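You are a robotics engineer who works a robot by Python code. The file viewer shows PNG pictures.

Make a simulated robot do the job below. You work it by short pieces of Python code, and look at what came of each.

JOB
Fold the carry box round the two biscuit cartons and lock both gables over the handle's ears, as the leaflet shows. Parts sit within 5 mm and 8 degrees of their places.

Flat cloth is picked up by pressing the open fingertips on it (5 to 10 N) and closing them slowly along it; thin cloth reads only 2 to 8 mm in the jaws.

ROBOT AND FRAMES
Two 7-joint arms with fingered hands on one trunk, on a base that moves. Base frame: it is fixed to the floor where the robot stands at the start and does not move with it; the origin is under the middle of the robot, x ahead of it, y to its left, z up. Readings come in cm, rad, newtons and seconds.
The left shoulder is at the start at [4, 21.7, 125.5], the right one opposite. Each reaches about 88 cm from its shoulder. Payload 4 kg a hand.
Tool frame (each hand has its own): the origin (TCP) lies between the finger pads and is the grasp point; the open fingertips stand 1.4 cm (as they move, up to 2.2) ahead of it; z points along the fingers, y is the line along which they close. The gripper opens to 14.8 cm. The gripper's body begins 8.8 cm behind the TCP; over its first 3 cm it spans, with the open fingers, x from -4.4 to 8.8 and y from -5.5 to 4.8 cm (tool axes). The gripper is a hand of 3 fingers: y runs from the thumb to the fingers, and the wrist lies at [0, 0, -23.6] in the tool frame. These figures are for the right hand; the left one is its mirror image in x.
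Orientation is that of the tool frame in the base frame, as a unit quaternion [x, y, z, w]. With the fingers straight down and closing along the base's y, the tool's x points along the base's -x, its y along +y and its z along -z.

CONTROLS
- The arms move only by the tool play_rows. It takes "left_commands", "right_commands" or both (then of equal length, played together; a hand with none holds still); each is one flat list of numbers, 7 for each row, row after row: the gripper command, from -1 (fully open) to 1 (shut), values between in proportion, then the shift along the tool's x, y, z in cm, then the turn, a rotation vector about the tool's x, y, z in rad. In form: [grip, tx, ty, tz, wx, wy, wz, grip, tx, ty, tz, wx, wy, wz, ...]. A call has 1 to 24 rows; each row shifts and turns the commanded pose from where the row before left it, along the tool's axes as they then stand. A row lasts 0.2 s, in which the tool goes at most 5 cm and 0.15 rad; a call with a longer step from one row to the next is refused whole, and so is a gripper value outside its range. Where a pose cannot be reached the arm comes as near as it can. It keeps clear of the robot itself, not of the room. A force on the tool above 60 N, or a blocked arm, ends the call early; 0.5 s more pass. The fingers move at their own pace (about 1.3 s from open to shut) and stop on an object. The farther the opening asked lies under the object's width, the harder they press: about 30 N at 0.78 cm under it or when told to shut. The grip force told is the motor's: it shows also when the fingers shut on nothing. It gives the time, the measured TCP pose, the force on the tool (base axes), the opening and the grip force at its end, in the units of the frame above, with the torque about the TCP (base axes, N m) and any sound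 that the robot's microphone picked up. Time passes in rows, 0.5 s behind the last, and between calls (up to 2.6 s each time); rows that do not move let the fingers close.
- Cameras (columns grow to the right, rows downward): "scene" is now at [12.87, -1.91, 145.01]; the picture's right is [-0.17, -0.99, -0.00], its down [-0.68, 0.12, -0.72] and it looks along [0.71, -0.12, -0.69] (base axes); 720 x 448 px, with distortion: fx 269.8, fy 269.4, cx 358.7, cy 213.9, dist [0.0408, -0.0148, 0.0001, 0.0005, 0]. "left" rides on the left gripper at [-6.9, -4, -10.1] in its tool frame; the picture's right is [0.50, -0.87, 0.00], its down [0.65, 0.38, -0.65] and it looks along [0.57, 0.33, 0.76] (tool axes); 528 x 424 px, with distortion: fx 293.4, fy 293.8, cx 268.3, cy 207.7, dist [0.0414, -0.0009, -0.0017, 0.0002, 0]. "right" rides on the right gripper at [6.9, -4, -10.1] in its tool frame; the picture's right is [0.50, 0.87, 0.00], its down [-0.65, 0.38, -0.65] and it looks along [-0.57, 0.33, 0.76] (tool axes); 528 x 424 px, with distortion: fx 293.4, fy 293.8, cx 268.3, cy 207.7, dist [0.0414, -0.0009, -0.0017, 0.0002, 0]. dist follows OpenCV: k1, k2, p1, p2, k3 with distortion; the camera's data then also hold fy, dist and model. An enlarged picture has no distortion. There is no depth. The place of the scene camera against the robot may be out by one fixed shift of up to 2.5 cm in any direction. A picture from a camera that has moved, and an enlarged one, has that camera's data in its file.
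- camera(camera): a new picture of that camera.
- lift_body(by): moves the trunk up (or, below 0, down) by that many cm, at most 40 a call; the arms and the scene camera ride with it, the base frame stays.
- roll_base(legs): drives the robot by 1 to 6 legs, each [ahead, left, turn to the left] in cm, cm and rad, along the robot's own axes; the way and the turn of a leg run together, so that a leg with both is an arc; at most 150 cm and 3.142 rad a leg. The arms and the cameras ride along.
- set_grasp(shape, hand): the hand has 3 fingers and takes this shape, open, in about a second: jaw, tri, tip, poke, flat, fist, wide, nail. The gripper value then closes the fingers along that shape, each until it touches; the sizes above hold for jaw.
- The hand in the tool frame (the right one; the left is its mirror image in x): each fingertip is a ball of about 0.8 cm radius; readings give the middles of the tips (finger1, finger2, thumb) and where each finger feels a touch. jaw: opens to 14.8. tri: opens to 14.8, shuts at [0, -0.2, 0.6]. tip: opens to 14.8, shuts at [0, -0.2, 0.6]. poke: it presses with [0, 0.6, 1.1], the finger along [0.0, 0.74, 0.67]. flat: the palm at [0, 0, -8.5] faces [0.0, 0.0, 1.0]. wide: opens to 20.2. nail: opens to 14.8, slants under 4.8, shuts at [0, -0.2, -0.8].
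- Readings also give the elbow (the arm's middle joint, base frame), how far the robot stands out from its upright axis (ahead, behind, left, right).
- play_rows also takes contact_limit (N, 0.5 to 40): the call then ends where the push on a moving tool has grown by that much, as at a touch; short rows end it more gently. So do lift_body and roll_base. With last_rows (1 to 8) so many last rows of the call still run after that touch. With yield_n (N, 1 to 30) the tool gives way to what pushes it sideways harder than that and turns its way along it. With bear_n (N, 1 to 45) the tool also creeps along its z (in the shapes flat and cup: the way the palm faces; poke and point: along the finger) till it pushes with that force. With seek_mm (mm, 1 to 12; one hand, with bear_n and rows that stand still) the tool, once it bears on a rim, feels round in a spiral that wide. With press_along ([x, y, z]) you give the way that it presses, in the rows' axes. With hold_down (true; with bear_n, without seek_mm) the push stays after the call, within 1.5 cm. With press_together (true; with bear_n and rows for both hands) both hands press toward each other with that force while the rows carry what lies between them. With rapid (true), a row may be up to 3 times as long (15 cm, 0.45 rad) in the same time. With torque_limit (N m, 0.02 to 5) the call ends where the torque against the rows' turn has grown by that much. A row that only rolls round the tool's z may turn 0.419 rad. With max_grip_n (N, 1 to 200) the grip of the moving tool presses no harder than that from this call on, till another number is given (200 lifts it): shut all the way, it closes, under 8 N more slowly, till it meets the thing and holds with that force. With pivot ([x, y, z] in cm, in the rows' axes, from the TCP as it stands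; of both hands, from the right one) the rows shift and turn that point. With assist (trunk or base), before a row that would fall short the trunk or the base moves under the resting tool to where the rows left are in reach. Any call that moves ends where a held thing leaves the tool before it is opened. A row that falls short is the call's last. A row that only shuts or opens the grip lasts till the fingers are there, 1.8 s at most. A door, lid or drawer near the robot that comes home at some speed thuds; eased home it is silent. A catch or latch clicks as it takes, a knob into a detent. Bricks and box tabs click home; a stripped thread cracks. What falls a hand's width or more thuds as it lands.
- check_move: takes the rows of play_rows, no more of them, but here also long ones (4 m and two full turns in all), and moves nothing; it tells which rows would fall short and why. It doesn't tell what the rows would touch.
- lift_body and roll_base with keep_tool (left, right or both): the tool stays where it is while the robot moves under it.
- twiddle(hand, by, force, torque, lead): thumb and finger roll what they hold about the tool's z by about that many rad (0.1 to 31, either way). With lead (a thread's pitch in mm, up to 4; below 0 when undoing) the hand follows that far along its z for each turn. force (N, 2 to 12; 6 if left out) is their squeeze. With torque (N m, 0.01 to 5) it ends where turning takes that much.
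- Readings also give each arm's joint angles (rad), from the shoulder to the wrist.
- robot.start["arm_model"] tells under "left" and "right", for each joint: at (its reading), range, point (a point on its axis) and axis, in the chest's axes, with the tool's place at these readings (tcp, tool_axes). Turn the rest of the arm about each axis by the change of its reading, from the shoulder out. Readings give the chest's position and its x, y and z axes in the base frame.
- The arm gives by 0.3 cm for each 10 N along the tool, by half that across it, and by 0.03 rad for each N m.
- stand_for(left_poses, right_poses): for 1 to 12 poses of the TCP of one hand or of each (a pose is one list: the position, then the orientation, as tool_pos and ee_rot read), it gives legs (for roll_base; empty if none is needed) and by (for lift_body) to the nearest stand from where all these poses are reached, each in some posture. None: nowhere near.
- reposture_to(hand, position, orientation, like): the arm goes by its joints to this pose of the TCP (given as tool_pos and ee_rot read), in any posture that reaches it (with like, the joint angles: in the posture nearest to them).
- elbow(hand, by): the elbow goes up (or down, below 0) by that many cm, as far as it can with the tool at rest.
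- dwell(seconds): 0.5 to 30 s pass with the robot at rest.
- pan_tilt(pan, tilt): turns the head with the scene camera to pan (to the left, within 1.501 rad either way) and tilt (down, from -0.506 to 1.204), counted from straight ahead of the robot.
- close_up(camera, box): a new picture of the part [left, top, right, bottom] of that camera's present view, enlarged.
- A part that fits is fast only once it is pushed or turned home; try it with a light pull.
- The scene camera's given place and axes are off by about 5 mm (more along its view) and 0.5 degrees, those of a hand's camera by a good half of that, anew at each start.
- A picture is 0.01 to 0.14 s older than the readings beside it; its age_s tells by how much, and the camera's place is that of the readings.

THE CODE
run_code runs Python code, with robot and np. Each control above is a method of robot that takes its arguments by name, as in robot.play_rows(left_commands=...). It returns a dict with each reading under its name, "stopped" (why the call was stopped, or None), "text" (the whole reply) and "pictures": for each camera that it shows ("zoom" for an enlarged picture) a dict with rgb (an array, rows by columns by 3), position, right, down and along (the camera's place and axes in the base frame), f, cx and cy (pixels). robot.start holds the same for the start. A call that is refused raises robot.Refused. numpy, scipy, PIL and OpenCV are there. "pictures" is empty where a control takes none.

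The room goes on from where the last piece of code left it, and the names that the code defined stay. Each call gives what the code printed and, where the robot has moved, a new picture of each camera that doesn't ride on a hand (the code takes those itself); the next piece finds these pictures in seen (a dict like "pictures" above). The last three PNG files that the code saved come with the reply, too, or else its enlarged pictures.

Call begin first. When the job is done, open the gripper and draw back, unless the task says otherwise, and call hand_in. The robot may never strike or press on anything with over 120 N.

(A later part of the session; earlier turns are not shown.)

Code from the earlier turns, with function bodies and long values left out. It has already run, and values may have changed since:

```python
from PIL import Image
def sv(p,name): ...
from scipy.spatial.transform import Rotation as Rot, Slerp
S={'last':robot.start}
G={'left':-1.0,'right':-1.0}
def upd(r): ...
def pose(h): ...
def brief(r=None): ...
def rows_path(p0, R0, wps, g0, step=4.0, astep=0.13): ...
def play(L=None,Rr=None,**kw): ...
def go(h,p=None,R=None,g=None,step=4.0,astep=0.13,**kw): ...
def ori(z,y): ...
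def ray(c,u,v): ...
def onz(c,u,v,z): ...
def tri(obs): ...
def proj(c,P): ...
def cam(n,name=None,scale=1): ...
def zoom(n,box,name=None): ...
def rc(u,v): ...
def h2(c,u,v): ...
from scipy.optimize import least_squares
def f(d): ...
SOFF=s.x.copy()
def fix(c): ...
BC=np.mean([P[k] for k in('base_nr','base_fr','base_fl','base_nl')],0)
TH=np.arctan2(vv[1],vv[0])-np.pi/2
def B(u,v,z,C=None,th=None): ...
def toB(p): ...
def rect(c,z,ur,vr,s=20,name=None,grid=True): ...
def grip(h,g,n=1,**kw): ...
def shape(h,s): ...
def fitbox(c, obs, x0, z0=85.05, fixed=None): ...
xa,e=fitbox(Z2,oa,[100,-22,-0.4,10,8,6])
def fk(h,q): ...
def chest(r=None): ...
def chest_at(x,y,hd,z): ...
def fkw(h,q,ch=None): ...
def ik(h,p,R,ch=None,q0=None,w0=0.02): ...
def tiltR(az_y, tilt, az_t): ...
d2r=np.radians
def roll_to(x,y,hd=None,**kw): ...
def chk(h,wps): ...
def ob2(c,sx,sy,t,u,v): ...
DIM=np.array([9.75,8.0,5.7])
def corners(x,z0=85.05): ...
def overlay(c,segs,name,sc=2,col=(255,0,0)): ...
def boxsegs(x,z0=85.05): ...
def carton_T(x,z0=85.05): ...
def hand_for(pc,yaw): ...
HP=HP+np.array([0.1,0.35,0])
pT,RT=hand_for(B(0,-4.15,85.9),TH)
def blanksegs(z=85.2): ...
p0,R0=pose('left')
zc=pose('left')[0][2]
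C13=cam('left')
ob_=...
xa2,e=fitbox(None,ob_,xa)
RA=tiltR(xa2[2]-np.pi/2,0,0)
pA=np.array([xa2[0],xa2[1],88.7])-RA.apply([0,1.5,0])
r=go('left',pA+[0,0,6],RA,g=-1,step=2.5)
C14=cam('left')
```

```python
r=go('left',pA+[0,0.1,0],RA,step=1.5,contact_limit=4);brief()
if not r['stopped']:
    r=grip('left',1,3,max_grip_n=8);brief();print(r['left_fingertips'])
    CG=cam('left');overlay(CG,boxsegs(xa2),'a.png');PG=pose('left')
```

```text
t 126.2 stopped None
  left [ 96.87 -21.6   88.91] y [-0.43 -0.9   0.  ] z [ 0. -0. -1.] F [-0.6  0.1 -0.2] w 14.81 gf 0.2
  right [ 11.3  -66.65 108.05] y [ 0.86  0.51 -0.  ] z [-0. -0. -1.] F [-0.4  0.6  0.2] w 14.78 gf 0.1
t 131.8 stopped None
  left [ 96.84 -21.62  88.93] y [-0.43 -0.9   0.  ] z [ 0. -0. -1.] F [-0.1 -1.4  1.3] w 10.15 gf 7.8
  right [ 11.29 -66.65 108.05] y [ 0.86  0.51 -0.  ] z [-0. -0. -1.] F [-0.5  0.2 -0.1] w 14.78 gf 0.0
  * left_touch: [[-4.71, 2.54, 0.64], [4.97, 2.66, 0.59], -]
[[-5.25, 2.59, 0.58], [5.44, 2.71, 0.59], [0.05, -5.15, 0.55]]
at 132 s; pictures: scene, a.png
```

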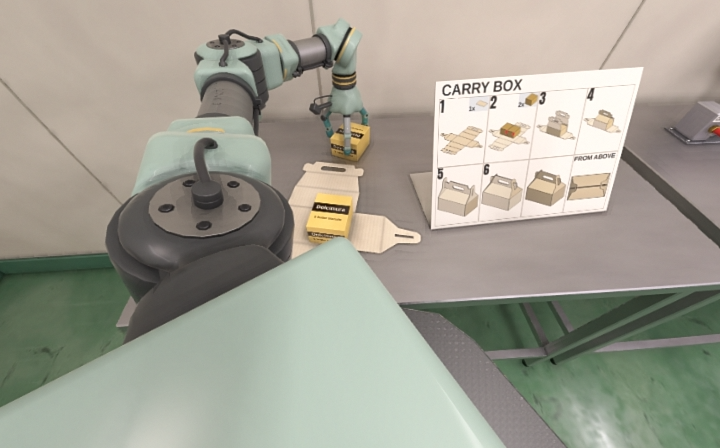

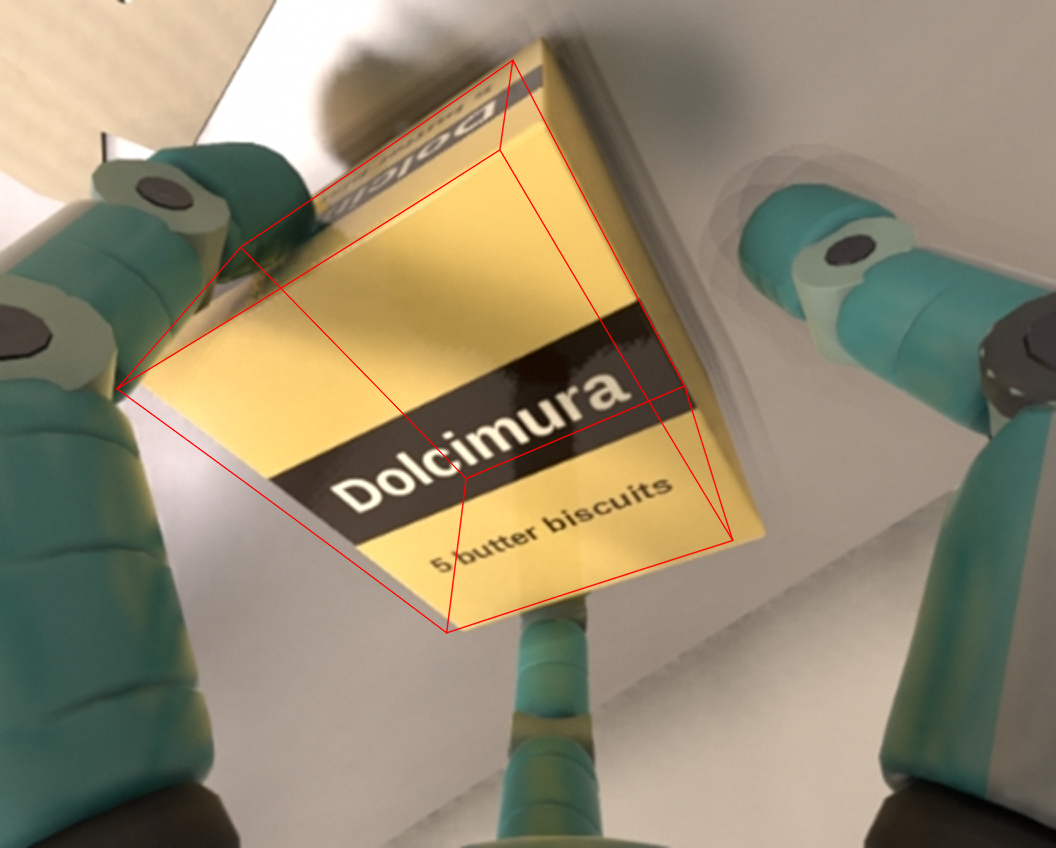

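```python
r=grip('left',-0.8,2)
CG=cam('left')
ob_=[ob2(CG,-1,1,0,543,39),ob2(CG,-1,1,1,543,118),ob2(CG,-1,-1,1,141,380),ob2(CG,1,1,1,766,535),ob2(CG,1,-1,1,463,631)]
xa3,e=fitbox(None,ob_,xa2);print(xa3,np.degrees(xa3[2]),e)
c_t=PG[1].inv().apply(np.array([xa3[0],xa3[1],88])-PG[0]);print(c_t)
r=go('left',PG[0]+PG[1].apply([0,c_t[1]-3.15,0])+[0,0,0.4],RA,step=1)
r=grip('left',1,2,max_grip_n=9);brief();print(r['left_fingertips'])
CG=cam('left','a.png',2);PG=pose('left')
r=go('left',PG[0]+[0,0,2],step=0.5);brief()
CG2=cam('left','b.png',2)
```

```text
[ 96.48 -22.49  -0.43   9.82   8.15   5.72] -24.873383010244407 1.7607010579324367
[0.05 0.94 0.93]
t 142.2 stopped None
  left [ 97.78 -19.68  89.38] y [-0.42 -0.91  0.  ] z [ 0. -0. -1.] F [ 0.4 -0.2  0.6] w 9.59 gf 9.1
  right [ 11.29 -66.65 108.05] y [ 0.86  0.51 -0.  ] z [-0. -0. -1.] F [-0.3  0.1 -0.2] w 14.78 gf 0.2
  * left_touch: [[-4.81, 2.65, 0.65], [4.85, 2.57, 0.59], -]
[[-5.29, 2.65, 0.51], [5.39, 2.56, 0.64], [0.05, -5.0, 0.62]]
t 144.5 stopped None
  left [ 97.84 -19.46  91.32] y [-0.42 -0.91 -0.  ] z [ 0.  0. -1.] F [ 0.3  0.1 -0.5] w 9.59 gf 8.8
  right [ 11.3  -66.64 108.05] y [ 0.86  0.51 -0.  ] z [-0. -0. -1.] F [-0.5 -0.2 -0.3] w 14.78 gf 0.0
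  * left_touch: [[-4.86, 2.65, 0.64], [4.89, 2.56, 0.6], -]
at 145 s; pictures: scene, a.png, b.png
```

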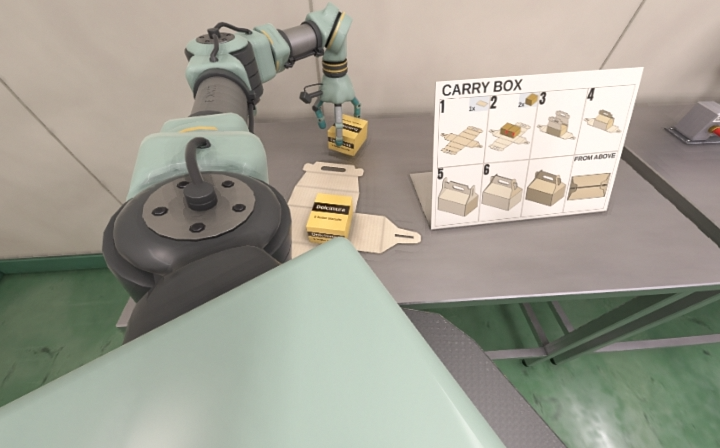

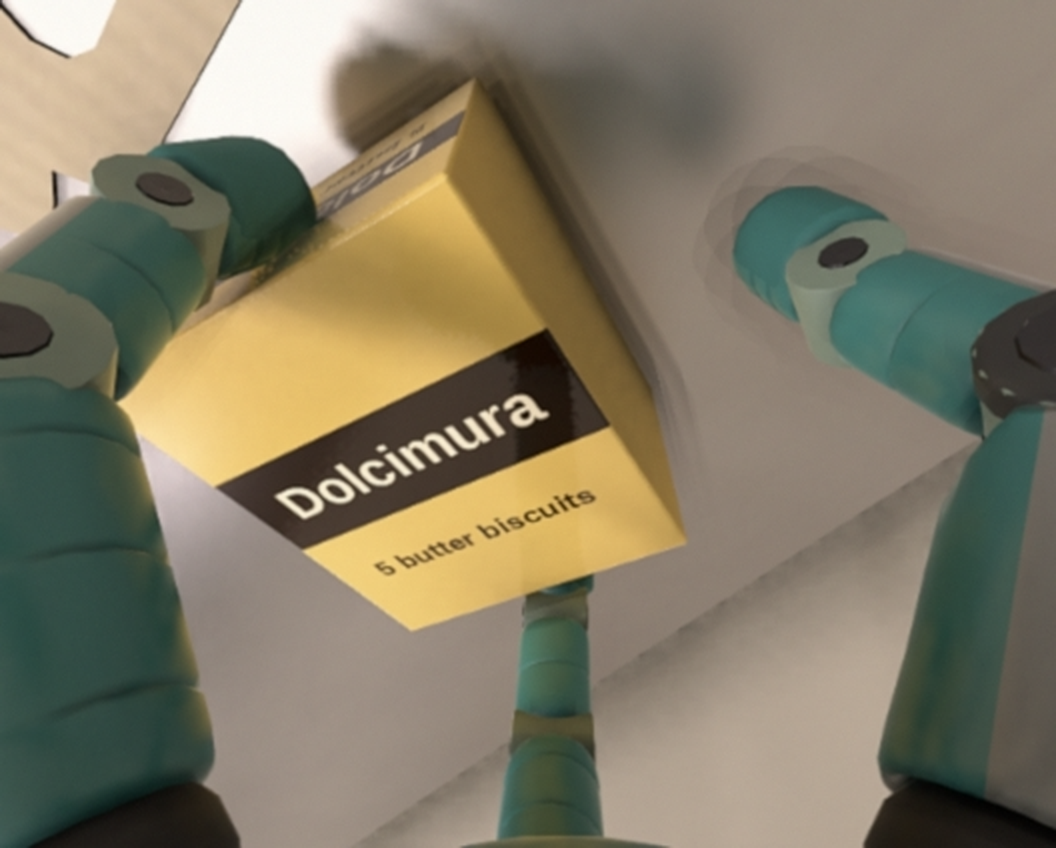

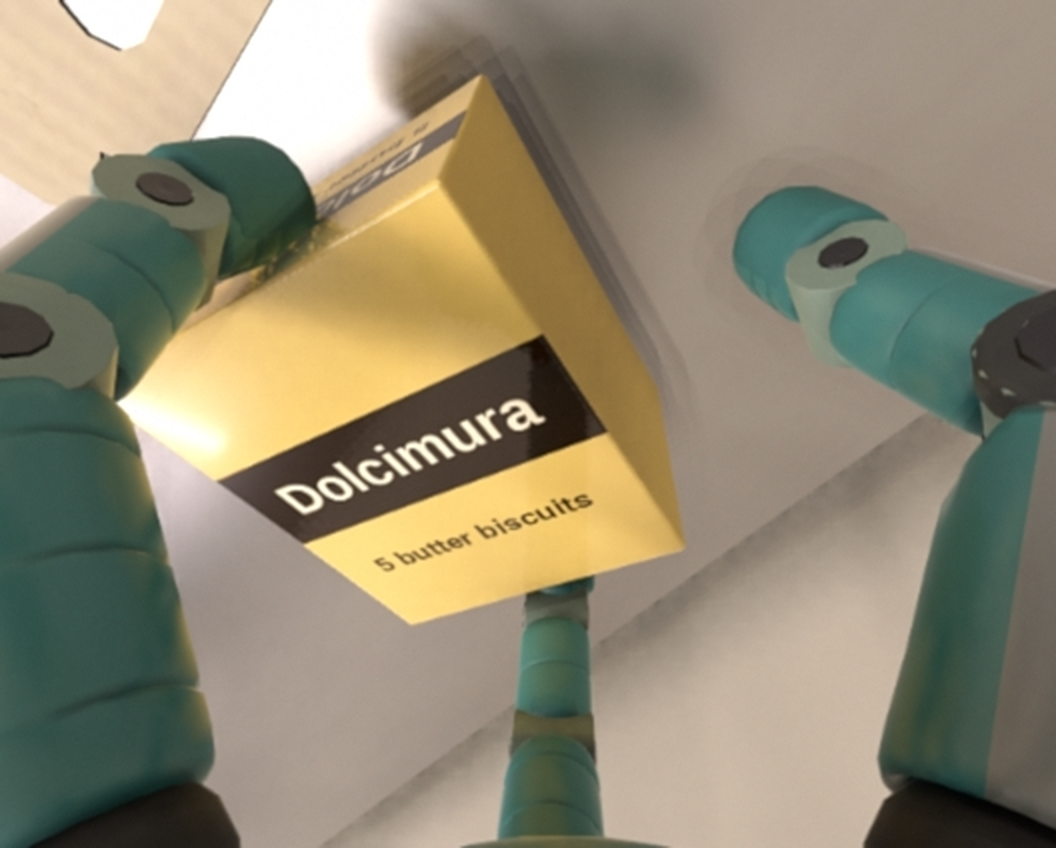

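```python
RT=tiltR(TH-np.pi/2,0,0)
r=go('left',pose('left')[0]+[0,0,4],step=1.5)
r=go('left',B(0,8,98),RT,step=2,astep=0.05)
r=roll_to(17.5,-8,-0.187,keep_tool='left');brief();print(r['left_joint angles'],r['left_elbow'],r['chest position'])
r=upd(robot.pan_tilt(pan=0.05,tilt=0.9))
C15=cam('left','a.png',2)
```

```text
[17.74, -7.98, -0.187] None
t 162.2 stopped None
  left [69.28 -6.19 98.39] y [-0.19 -0.98 -0.01] z [ 0.    0.01 -1.  ] F [ 0.6 -0.5  0.2] w 9.58 gf 8.6
  right [ 46.88 -44.37 107.99] y [ 0.19  0.98 -0.  ] z [-0. -0. -1.] F [0.7 0.3 0.7] w 14.78 gf 0.0
  * left_touch: [[-4.76, 2.58, 0.59], [4.78, 2.53, 0.62], -]
[1.595, 0.494, -1.478, 1.71, -2.234, 2.059, 2.093] [61.42, 20.52, 119.19] [18.03, -8.22, 118.04]
at 164 s; pictures: scene, a.png
```

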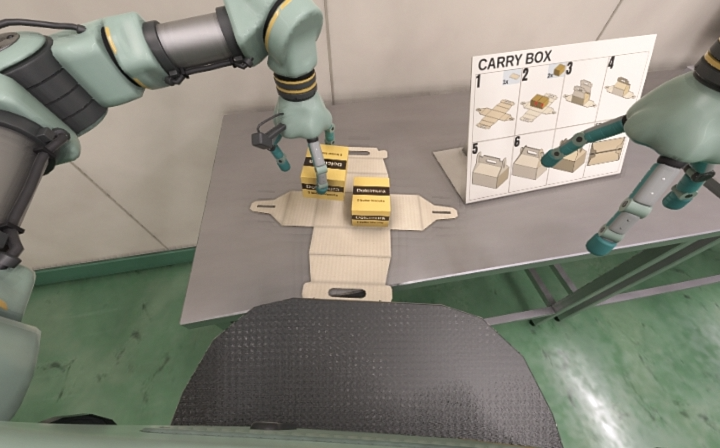

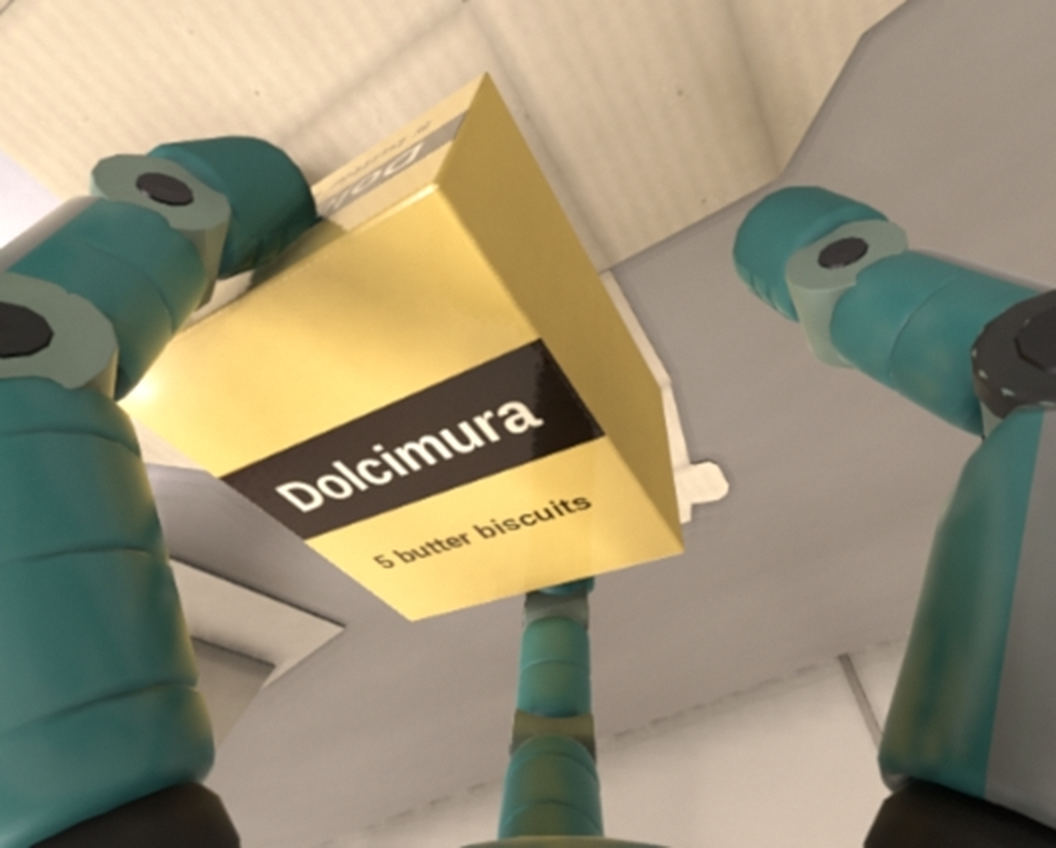

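```python
def fit6(c,obs,p0,yaw0,dim=DIM):
    def f(x):
        R=Rot.from_rotvec(x[3:]);o=[]
        for (cc,sx,sy,t,u,v) in obs:
            o+=list(proj(cc,x[:3]+R.apply([sx*dim[0]/2,sy*dim[1]/2,t*dim[2]]))[0]-[u,v])
        return o
    s=least_squares(f,np.r_[p0,0,0,yaw0]);return s.x[:3],Rot.from_rotvec(s.x[3:]),np.abs(s.fun).max()
ob_=[ob2(C15,-1,1,0,486,73),ob2(C15,-1,1,1,436,185),ob2(C15,1,1,0,659,381),ob2(C15,1,1,1,684,551),ob2(C15,1,-1,1,411,621),ob2(C15,-0.0,-1,1,262,508)][:5]
DIM=np.array([9.75,8.0,5.6])
pc,Rc,e=fit6(C15,ob_,B(0,5,94),TH,DIM);p0,R0=pose('left')
print(pc,Rc.as_euler('xyz',degrees=True),e);HP=R0.inv().apply(pc-p0);HR=R0.inv()*Rc;print(HP,HP+HR.apply([0,0,3.9]))
pT,RT=hand_for(B(0,4.9,86.6),TH)
print(RT.as_matrix()[:,2])
r=go('left',pT+[0,0,5],RT,step=1.5);r=go('left',pT,RT,step=1,contact_limit=3);brief()
C16=cam('left','a.png',2)
Z3=zoom('scene',[280,150,420,250],'b.png')
```

```text
[68.45 -8.52 94.22] [  4.03   1.51 -11.34] 4.910446432168158
[-0.31  2.49  4.11] [-0.22  2.74  0.22]
[ 0.01 -0.07 -1.  ]
t 170.9 stopped None
  left [69.31 -6.37 90.6 ] y [-0.18 -0.98  0.07] z [ 0.01 -0.07 -1.  ] F [ 0.2  0.2 -0.8] w 9.58 gf 9.1
  right [ 46.88 -44.37 108.  ] y [ 0.19  0.98 -0.  ] z [-0. -0. -1.] F [ 0.4 -0.2 -0.6] w 14.78 gf 0.0
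  * left_touch: [[-4.86, 2.57, 0.59], [4.79, 2.72, 0.6], -]
at 172 s; pictures: scene, a.png, b.png
```

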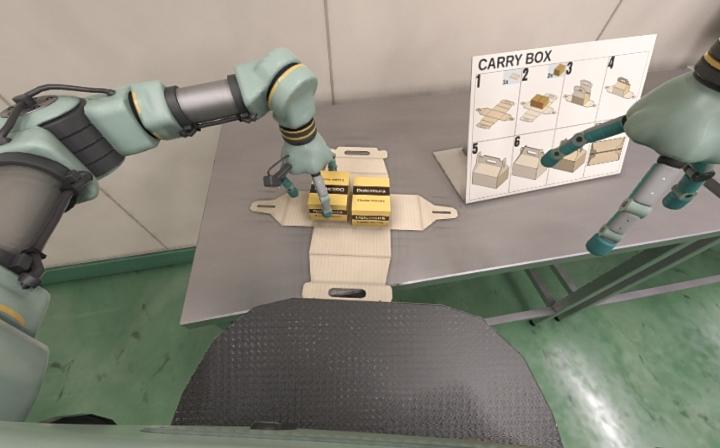

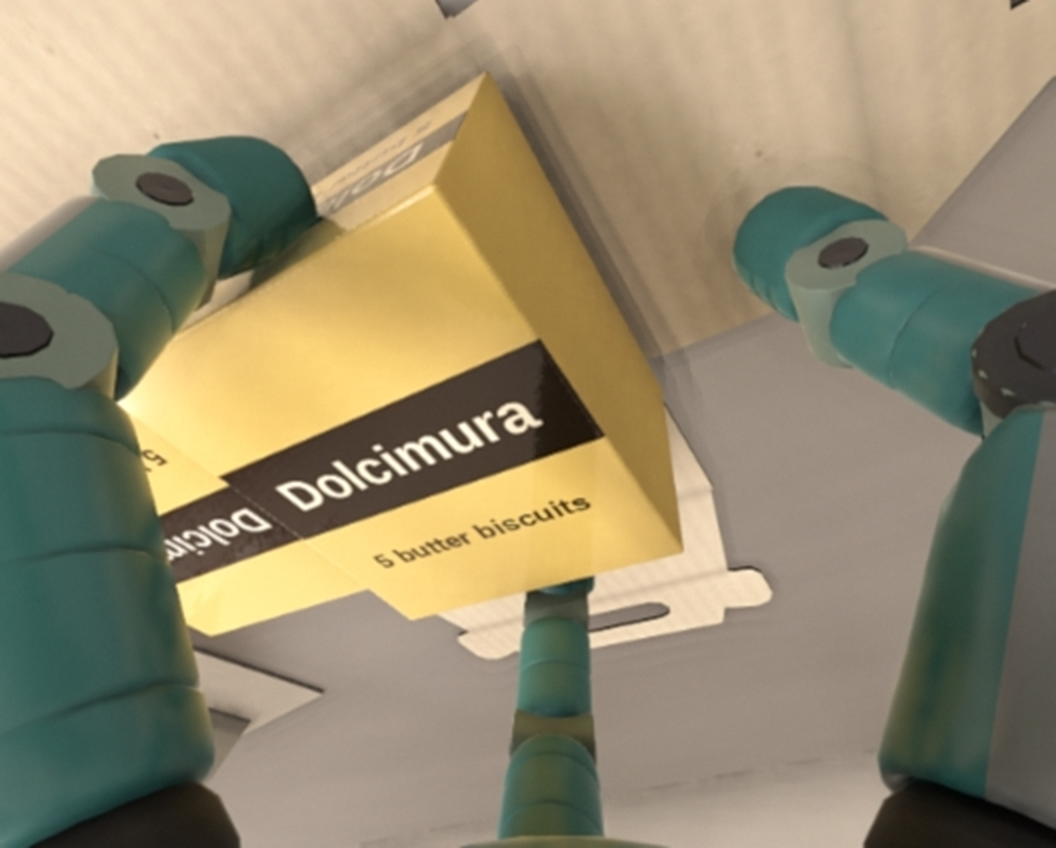

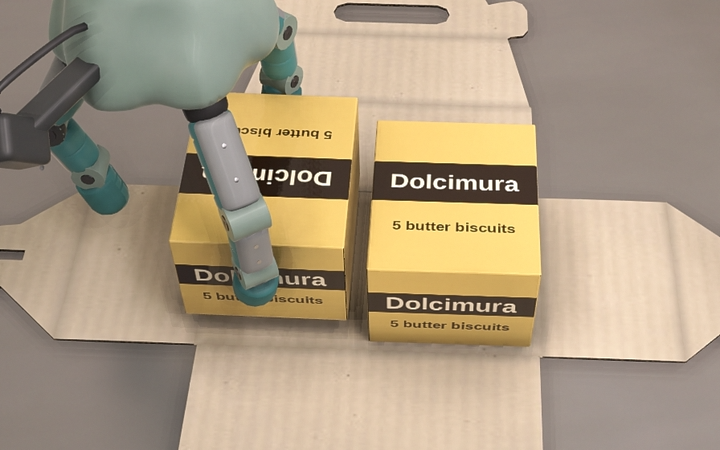

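```python
def dB(du,dv,dz=0): return B(du,dv,dz)-B(0,0,0)
p0,_=pose('left')
r=go('left',p0+dB(0.1,-0.25,-0.8),RT,step=0.5,contact_limit=3)
r=go('left',pose('left')[0]+dB(0,0,-1.2),RT,step=0.2,contact_limit=2.5);brief()
zoom('scene',[280,150,420,250],'a.png')
r=grip('left',-0.45,1);r=grip('left',-0.75,2);brief()
r=go('left',pose('left')[0]+[0,0,4],step=2)
r=go('left',B(2,16,100),step=3)
Z3=zoom('scene',[290,155,410,240],'b.png')
C17=cam('left','c.png',2)
```

```text
STOP stopped in row 5 (left hand): the force on the tool changed by as much as was asked; the commanded pose now lies on the row's line, as far along as the tool got
t 176.8 stopped stopped in row 5 (left hand): the force on the tool changed by as much as was asked; the commanded pose now lies on the row's line, as far along as the tool got
  left [69.35 -6.72 89.4 ] y [-0.18 -0.98  0.07] z [ 0.01 -0.07 -1.  ] F [-0.1 -1.   1.4] w 9.54 gf 9.5
  right [ 46.88 -44.38 107.99] y [ 0.19  0.98 -0.  ] z [-0. -0. -1.] F [-0.3  0.4  0.8] w 14.78 gf 0.1
  * left_touch: [[-4.73, 2.6, 0.55], [4.82, 2.64, 0.56], -]
t 179.9 stopped None
  left [69.38 -6.71 89.38] y [-0.18 -0.98  0.07] z [ 0.01 -0.07 -1.  ] F [-0.1  0.2 -0.8] w 12.93 gf 0.1
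  right [ 46.87 -44.38 107.99] y [ 0.19  0.98 -0.  ] z [-0. -0. -1.] F [0.  0.  0.9] w 14.78 gf 0.2
at 182 s; pictures: scene, a.png, b.png, c.png
```

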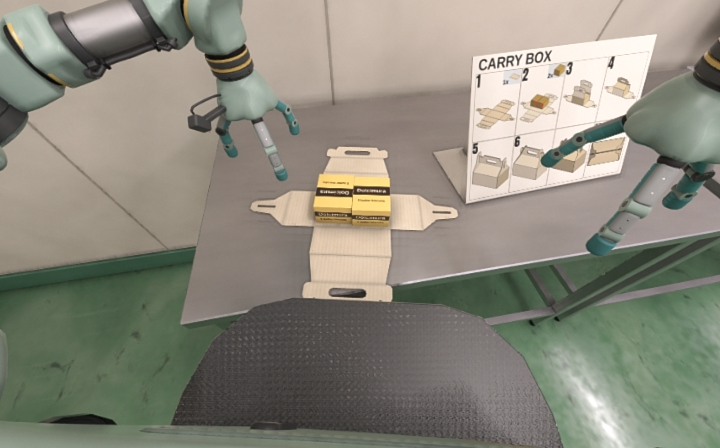

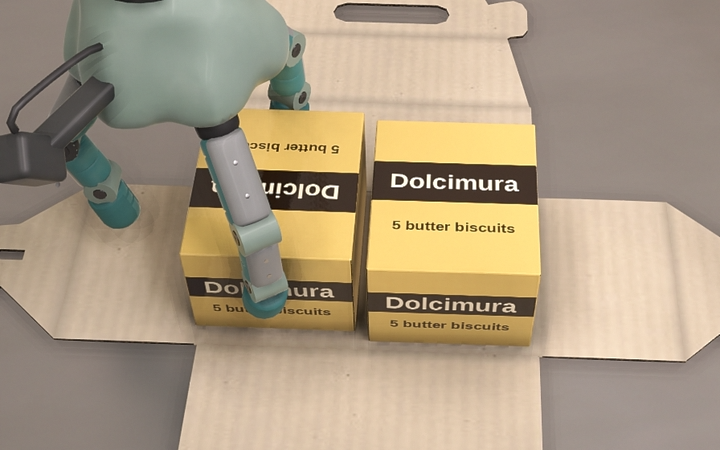

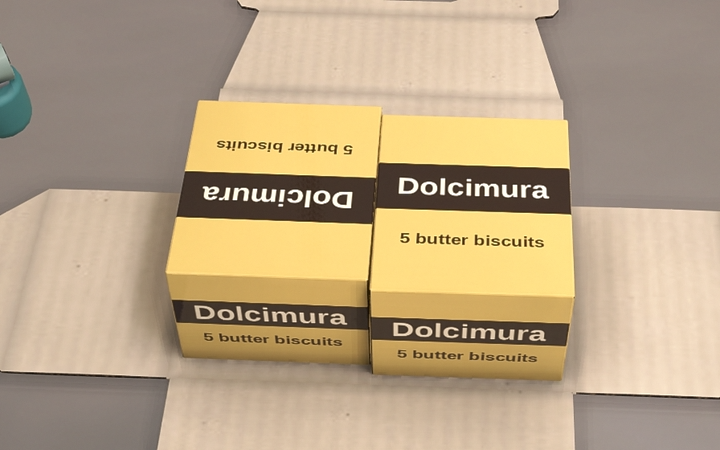

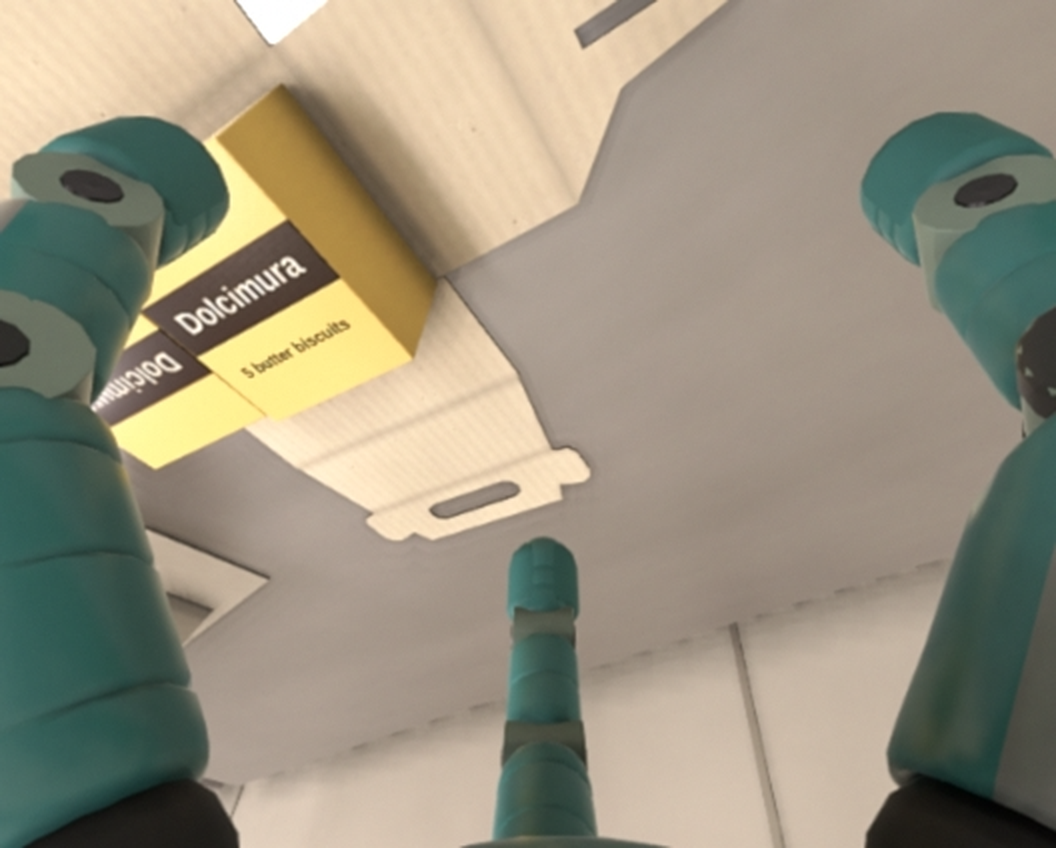

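```python
Z4=zoom('scene',[240,135,470,310],'a.png')
Image.fromarray(Z4['rgb']).resize((1440,900),Image.LANCZOS).save('a.png')
```

```text
at 182 s; pictures: a.png
```

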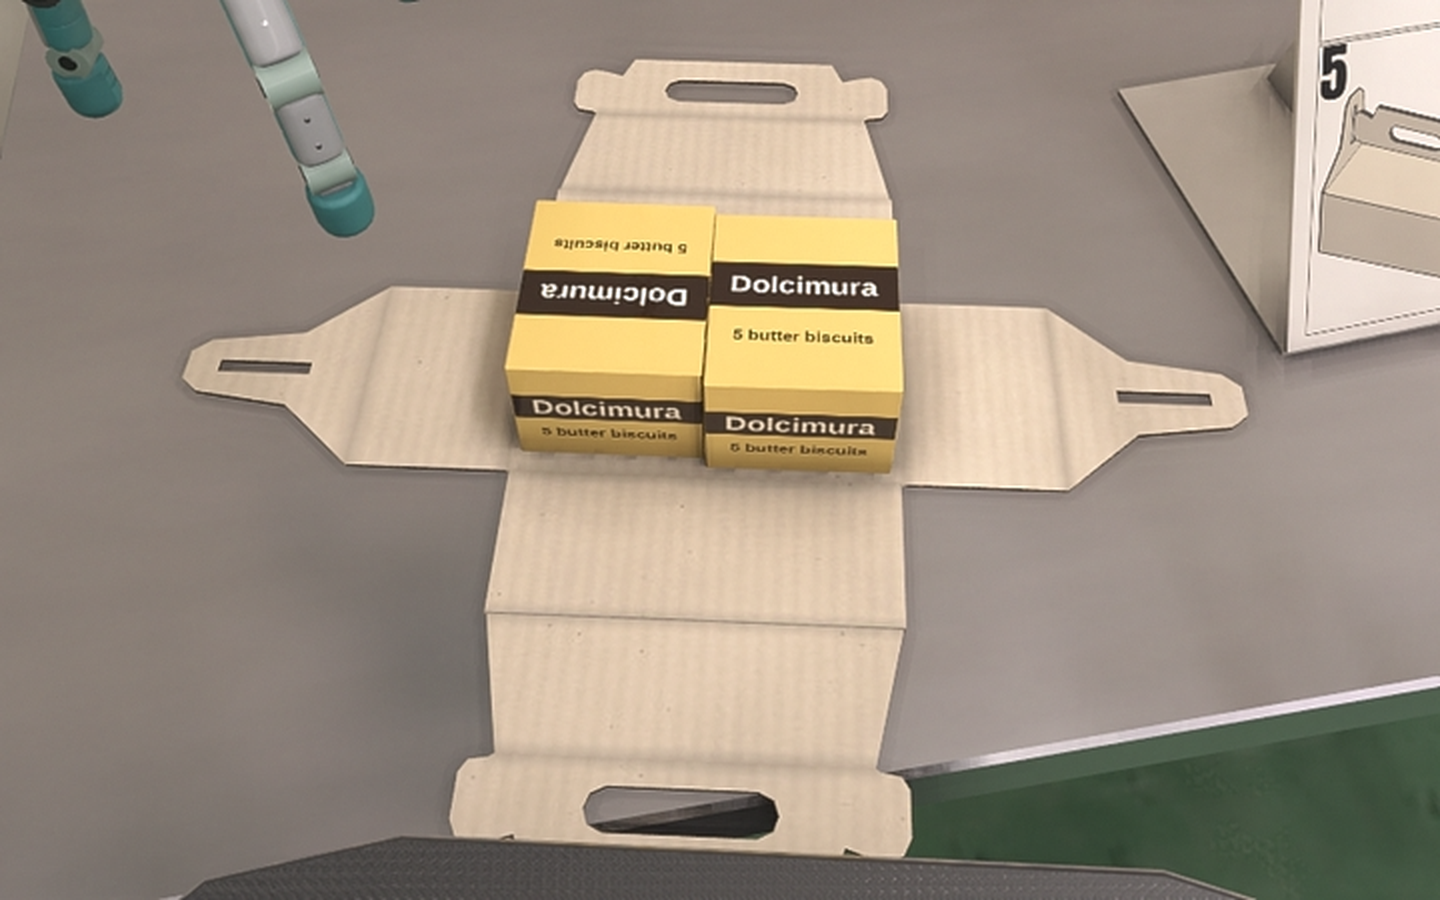

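```python
ZT=85.2
def adj(c,d,rv):
    c=dict(c);R=Rot.from_rotvec(rv)
    c['position']=np.array(c['position'])+d
    for k in('right','down','along'): c[k]=R.apply(np.array(c[k],float))
    return c
# named blank points: (sign u, name u, sign v, name v)
obs=[((-1,'a',1,'L'),(507,470)),((-1,'a',-1,'L'),(903,485)),((-1,'a',1,'E'),(346,462)),((1,'a',1,'E'),(390,287)),((-1,'a',-1,'E'),(1070,488)),((1,'a',-1,'E'),(1048,309)),
((-1,'w',1,'L2'),(485,611)),((-1,'w',-1,'L2'),(906,628)),((1,'w',1,'L2'),(557,190)),((1,'w',-1,'L2'),(891,201)),
((-1,'r',1,'R'),(494,753)),((-1,'r',-1,'R'),(878,769)),((1,'r',1,'R'),(594,113)),((1,'r',-1,'R'),(865,121)),
((1,'t',1,'T'),(635,59)),((1,'t',-1,'T'),(832,66)),
((1,'s',1,'So'),(220,359)),((-1,'s',1,'So'),(217,371)),((1,'s',1,'Si'),(312,362)),((-1,'s',1,'Si'),(309,374)),
((1,'s',-1,'So'),(1210,394)),((-1,'s',-1,'So'),(1212,406)),((1,'s',-1,'Si'),(1117,391)),((-1,'s',-1,'Si'),(1118,403)),
((1,'n',1,'N'),(307,332)),((-1,'n',1,'N'),(285,404)),((1,'n',-1,'N'),(1127,360)),((-1,'n',-1,'N'),(1139,435))]
nm=dict(a=5.25,w=12.2,r=18.15,t=22.7,s=.35,n=2.15,L=8.5,E=15.6,L2=8.45,R=7.2,T=5.45,So=22.5,Si=18.3,N=19)
keys=list(nm)
def f(x):
    c=adj(Z4,x[:3],x[3:6]);d=dict(zip(keys,x[6:]));o=[]
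    for (su,ku,sv_,kv),(u,v) in obs:
        o+=list(proj(c,B(su*d[ku],sv_*d[kv],ZT))[0]-h2(c,u,v)[1:])
    o+=list((x[6:]-np.array([nm[k] for k in keys]))*2)
    o+=list(x[3:6]*50)
    return o
s=least_squares(f,np.r_[SOFF,0,0,0,[nm[k] for k in keys]]);print(s.x[:3],np.degrees(s.x[3:6]),dict(zip(keys,np.round(s.x[6:],2))),np.abs(s.fun).max())
SD,SR=s.x[:3].copy(),s.x[3:6].copy()
def fix(c): return adj(c,SD,SR)
Zf=fix(Z4)
for nm_,o in(('left',[(-1,1,0,522,450),(-1,-1,0,703,458),(-1,1,1,505,369),(-1,-1,1,701,375),(1,1,1,538,201),(1,-1,1,715,206)]),('right',[(-1,1,0,706,465),(-1,-1,0,891,473),(-1,1,1,704,386),(-1,-1,1,903,393),(1,1,1,716,215),(1,-1,1,897,220)])):
    x,e=fitbox(None,[ob2(Zf,*a) for a in o],np.r_[B(0,4 if nm_=='left' else -4,0)[:2],TH,DIM],z0=ZT);print(nm_,toB([x[0],x[1],0]),np.degrees(x[2]-TH),x[3:],e)
```

```text
[-0.74  0.61 -1.73] [-0.2   0.69 -0.53] {'a': np.float64(5.16), 'w': np.float64(12.14), 'r': np.float64(18.13), 't': np.float64(22.65), 's': np.float64(0.34), 'n': np.float64(2.13), 'L': np.float64(8.55), 'E': np.float64(15.65), 'L2': np.float64(8.45), 'R': np.float64(7.21), 'T': np.float64(5.45), 'So': np.float64(22.54), 'Si': np.float64(18.33), 'N': np.float64(19.0)} 0.8479630200241672
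left [0.67 4.07 0.  ] -0.27231562744015003 [9.69 7.92 5.67] 0.4325525273236792
right [ 0.25 -4.01  0.  ] -0.013587803403830215 [9.73 8.01 5.55] 0.30703553218745583
at 182 s; pictures: none, as the robot has not moved
```

```python
RN=tiltR(TH+np.pi,0,0)
r=go('left',B(-0.5,4.07,98),RN,g=-1,step=3)
r=go('left',B(-0.6,4.07,90.3),RN,step=1.5,contact_limit=3);brief()
p0,_=pose('left');print(toB(p0))
Za=zoom('scene',[290,155,410,240])
for du in(-1.6,-1.9,-2.15):
    r=go('left',B(du,4.07,90.3),RN,step=0.25);print(toB(pose('left')[0]),r.get('left_touch'),r['left_fingertips'][2])
Zb=zoom('scene',[290,155,410,240],'a.png')
```

```text
STOP stopped in row 5 (left hand): the force on the tool changed by as much as was asked; the commanded pose now lies on the row's line, as far along as the tool got
t 188.7 stopped stopped in row 5 (left hand): the force on the tool changed by as much as was asked; the commanded pose now lies on the row's line, as far along as the tool got
  left [67.8  -9.86 92.18] y [-0.98  0.18  0.  ] z [-0.  0. -1.] F [ 0.1 -0.4  1.6] w 14.8 gf 0.0
  right [ 47.03 -44.51 107.92] y [ 0.19  0.98 -0.  ] z [-0. -0. -1.] F [ 0.  -0.4  0.6] w 14.78 gf 0.1
  * left_touch: [-, [7.22, 4.19, 1.15], -]
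[-0.6   3.96 92.18]
[-1.84  3.94 91.  ] [None, [7.5, 4.53, 0.88], None] [0.06, -8.25, 0.64]
[-2.25  3.9  90.96] [None, [7.76, 4.52, 0.75], [0.01, -7.41, -0.16]] [0.1, -8.31, 0.65]
[-1.46  4.46 88.93] None [0.05, -8.18, 0.63]
at 195 s; pictures: scene, a.png
```

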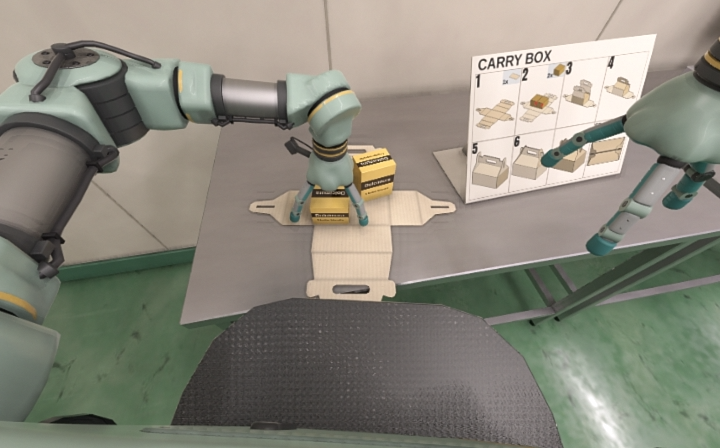

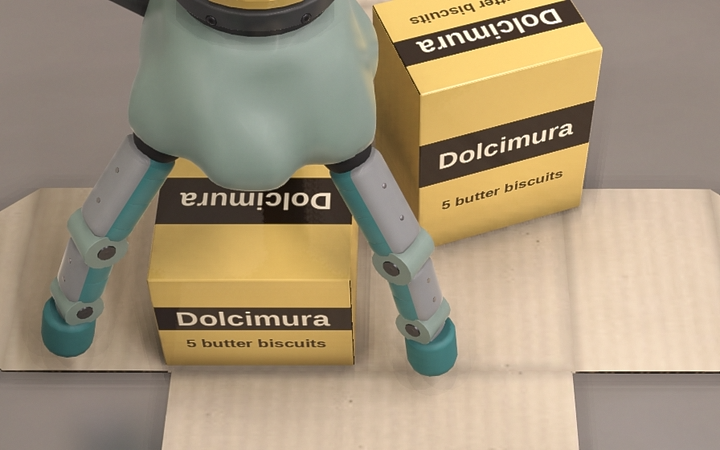

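```python
class Halt(Exception): pass
def must(r):
    if r['stopped']: brief(r); raise Halt(r['stopped'])
    return r
p0,R0=pose('left');print(toB(p0),R0.as_matrix()[:,2])
must(go('left',p0+dB(0.3,0.6,3),step=1,contact_limit=4))
must(go('left',p0+dB(0.3,1.5,10),step=2,contact_limit=4))
must(go('left',B(0,18,104),step=3));brief()
Z5=zoom('scene',[240,125,470,310]);Image.fromarray(Z5['rgb']).resize((1440,900),Image.LANCZOS).save('a.png')
C18=cam('left','b.png',2)
```

```text
[-1.46  4.46 88.93] [ 0.04  0.07 -1.  ]
t 202.0 stopped None
  left [ 71.16   3.91 103.72] y [-0.99  0.15 -0.03] z [ 0.04  0.07 -1.  ] F [0.2 0.1 0.2] w 14.71 gf 0.1
  right [ 46.92 -44.23 107.89] y [ 0.19  0.98 -0.  ] z [-0. -0. -1.] F [0.4 1.1 0.7] w 14.78 gf 0.1
at 202 s; pictures: scene, a.png, b.png
```

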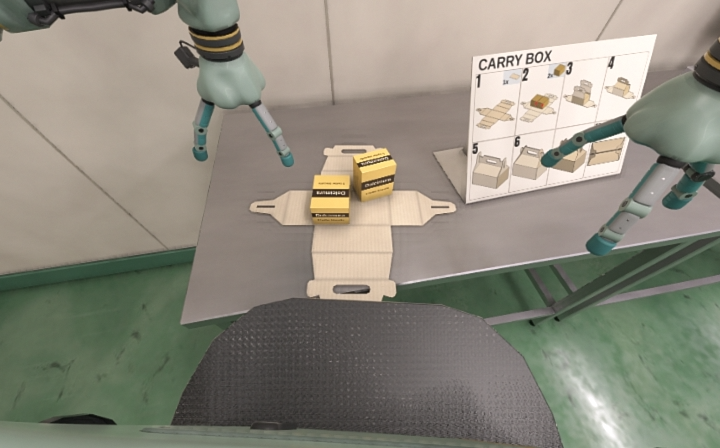

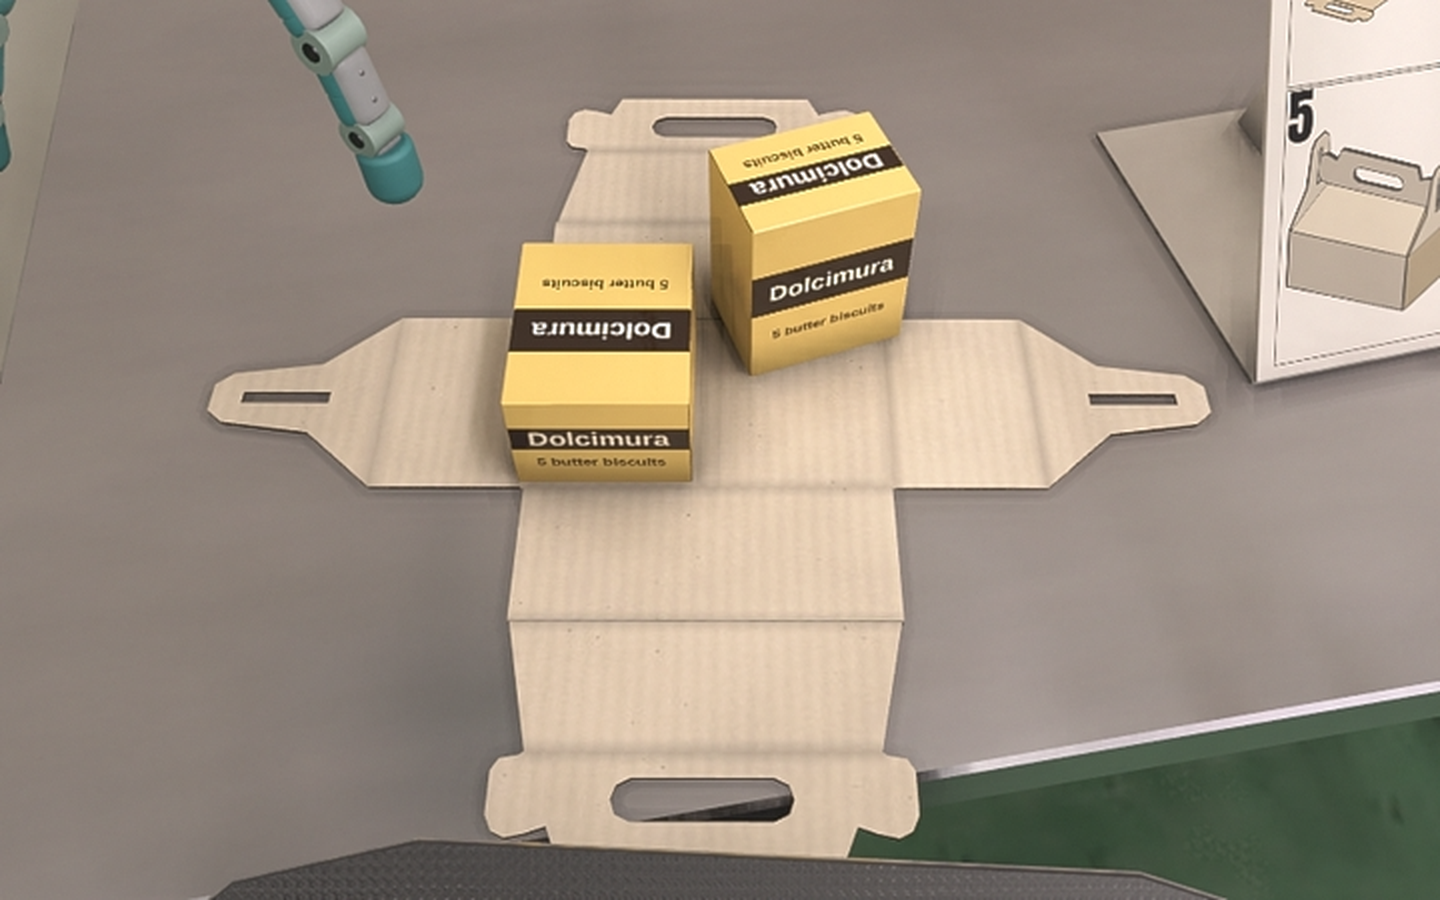

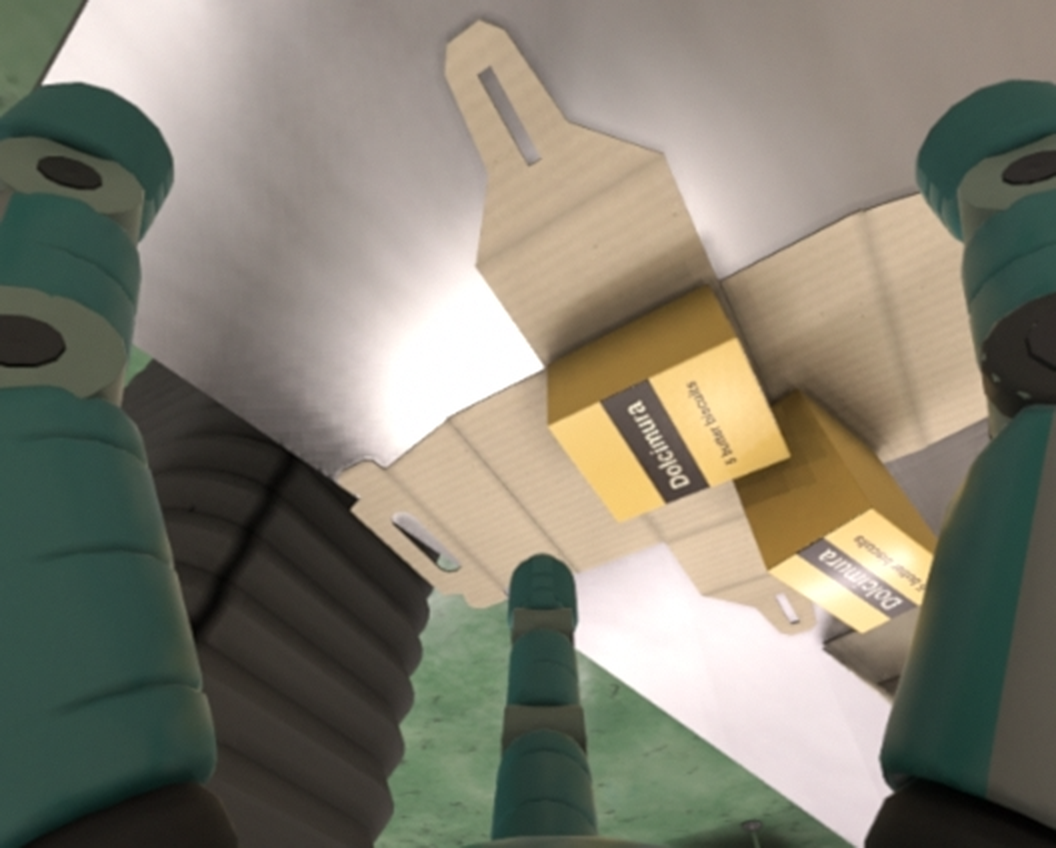

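```python
CMD={}
def sync(h=None):
    for k in([h] if h else('left','right')): CMD[k]=pose(k)
def integ(p,R,rows):
    for row in rows:
        p=p+R.apply(row[1:4]);R=R*Rot.from_rotvec(row[4:7])
    return p,R
def play(L=None,Rr=None,soft=False,**kw):
    n=max(len(L or []),len(Rr or []))
    def pad(X):
        if X is None: return None
        X=list(X)
        while len(X)<n: X.append([X[-1][0],0,0,0,0,0,0])
        return X
    D={h:X for h,X in(('left',pad(L)),('right',pad(Rr))) if X}
    for i in range(0,n,24):
        a={h+'_commands':[float(v) for row in X[i:i+24] for v in row] for h,X in D.items()}
        r=upd(robot.play_rows(**a,**kw))
        for h,X in D.items():
            G[h]=X[i:i+24][-1][0]
            if r['stopped'] or 'bear_n' in kw or 'yield_n' in kw: sync(h)
            else: CMD[h]=integ(*CMD[h],X[i:i+24])
        if 'sound' in r['text'] or 'short' in r['text']: print('  !!',[l for l in r['text'].split('\n') if 'sound' in l or 'short' in l])
        if r['stopped']:
            print('STOP',r['stopped'][:110])
            if soft: return r
            brief(r); raise Halt(r['stopped'])
    return r
def mk(h,wps,step=4.0,astep=0.13):
    W=[];p,R=CMD[h];g=G[h]
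    for w in wps:
        w=list(w)+[None]*(3-len(w))
        p=p if w[0] is None else np.array(w[0],float);R=R if w[1] is None else w[1];g=g if w[2] is None else w[2]
        W.append((p,R,g))
    return rows_path(*CMD[h],W,G[h],step,astep)
def path(h,wps,step=4.0,astep=0.13,**kw):
    rows=mk(h,wps,step,astep)
    return play(rows,None,**kw) if h=='left' else play(None,rows,**kw)
def go(h,p=None,R=None,g=None,step=4.0,astep=0.13,**kw): return path(h,[(p,R,g)],step,astep,**kw)
def chk(h,wps):
    rows=mk(h,wps,12,0.6)
    if len(rows)>24: rows=mk(h,wps,100,1.5)
    t=robot.check_move(**{h+'_commands':[float(v) for row in rows for v in row]})['text'].split('\n')[0];print(t);return 'every row' in t
def st(h):
    r=S['last'];p,R=pose(h);print(h,'B',toB(p),'cmd err',toB(p)-toB(CMD[h][0]),'ang',round(np.degrees((R.inv()*CMD[h][1]).magnitude()),1),'F',np.array(r.get(h+'_mean force',r[h+'_wrist_force'])),'w',r[h+'_grip_width'],'gf',r[h+'_grip_force'],'touch',r.get(h+'_touch'))
def tipsB(h):
    p,R=pose(h);return np.array([toB(p+R.apply(t)) for t in S['last'][h+'_fingertips']])
upd(robot.dwell(seconds=1));sync()
BD=dict(zip(keys,s.x[6:]))
def fitblank(c,obs,sc=2):
    def f(x):
        o=[]
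        for (su,ku,sv_,kv),(u,v) in obs:
            o+=list(proj(c,B(su*BD[ku],sv_*BD[kv],ZT,x[:2],x[2]))[0]-[(u+.5)/sc-.5,(v+.5)/sc-.5])
        return o
    s=least_squares(f,[BC[0],BC[1],TH]);print('blank',s.x[:2],np.degrees(s.x[2]),np.abs(s.fun).max());return s.x
Zf=fix(Z5)
x=fitblank(Zf,[((-1,'a',1,'L'),(522,487)),((-1,'a',-1,'L'),(894,488)),((-1,'a',1,'E'),(368,485)),((1,'a',1,'E'),(402,318)),((-1,'a',-1,'E'),(1049,487)),((1,'a',-1,'E'),(1020,320)),((-1,'w',1,'L2'),(508,620)),((-1,'w',-1,'L2'),(904,621)),((1,'t',1,'T'),(622,99)),((1,'t',-1,'T'),(808,100))])
BC=np.array([x[0],x[1],ZT]);TH=x[2]
xl,e=fitbox(None,[ob2(Zf,*a) for a in[(-1,1,0,517,480),(-1,-1,0,692,481),(-1,1,1,501,404),(-1,-1,1,691,405),(1,1,1,523,243),(1,-1,1,692,244)]],np.r_[B(0,4,0)[:2],TH,DIM],z0=ZT);print('left',toB([xl[0],xl[1],0]),np.degrees(xl[2]-TH),xl[3:],e)
xs,e=fitbox(None,[ob2(Zf,*a) for a in[(-1,1,0,753,375),(-1,-1,0,897,335),(-1,1,1,753,232),(-1,-1,1,921,190),(1,1,1,708,151),(1,-1,1,868,112)]],np.r_[B(6,-4,0)[:2],TH+.3,5.6,8,9.7],z0=ZT);print('stand',xs[:2],toB([xs[0],xs[1],0]),np.degrees(xs[2]-TH),xs[3:],e)
```

```text
blank [ 68.35 -13.88] -8.339666630815021 0.6213265814845386
left [0.03 4.78 0.  ] 0.23689285985757663 [9.75 8.04 5.57] 0.7925038685214645
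stand [ 73.12 -19.32] [ 5.52 -4.7   0.  ] 20.46972492805927 [5.71 7.9  9.6 ] 0.9550606057420055
at 203 s; pictures: scene
```

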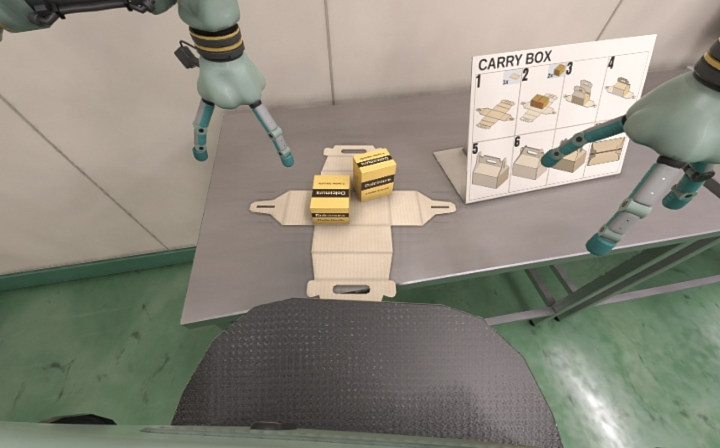

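```python
must(go('left',B(0,26,104),tiltR(TH-np.pi/2,0,0)))
RS=tiltR(xs[2]+np.pi/2,0,0)
pS=np.array([xs[0],xs[1],93.4])-RS.apply([0,0.6,0])
chk('right',[([55,-25,106],RS),(pS+[0,0,8],RS),(pS,RS)])
path('right',[([55,-25,106],RS,-0.4),(pS+[0,0,6],RS)],step=3);st('right')
DIM0=DIM.copy();DIMS=np.array([5.6,8,9.75])
def boxsegs(x,z0=ZT,dim=None):
    dim=DIM0 if dim is None else dim
    c=np.array([[x[0]+sx*dim[0]/2*np.cos(x[2])-sy*dim[1]/2*np.sin(x[2]),x[1]+sx*dim[0]/2*np.sin(x[2])+sy*dim[1]/2*np.cos(x[2]),z0+t*dim[2]] for t in(0,1) for sx,sy in((1,1),(1,-1),(-1,-1),(-1,1))])
    return [(c[i],c[(i+1)%4]) for i in range(4)]+[(c[4+i],c[4+(i+1)%4]) for i in range(4)]+[(c[i],c[i+4]) for i in range(4)]
C19=cam('right');overlay(C19,boxsegs(xs,dim=DIMS)+boxsegs(xl),'a.png');print(tipsB('right'))
```

```text
every row is in reach
right B [ 6.05 -4.9  99.43] cmd err [0.32 0.36 0.03] ang 0.2 F [-0.3  0.7 -0.4] w 10.13 gf 0.1 touch None
[[  0.16  -3.82  98.82]
 [  9.85  -0.43  98.83]
 [  8.19 -10.55  98.88]]
at 211 s; pictures: scene, a.png
```

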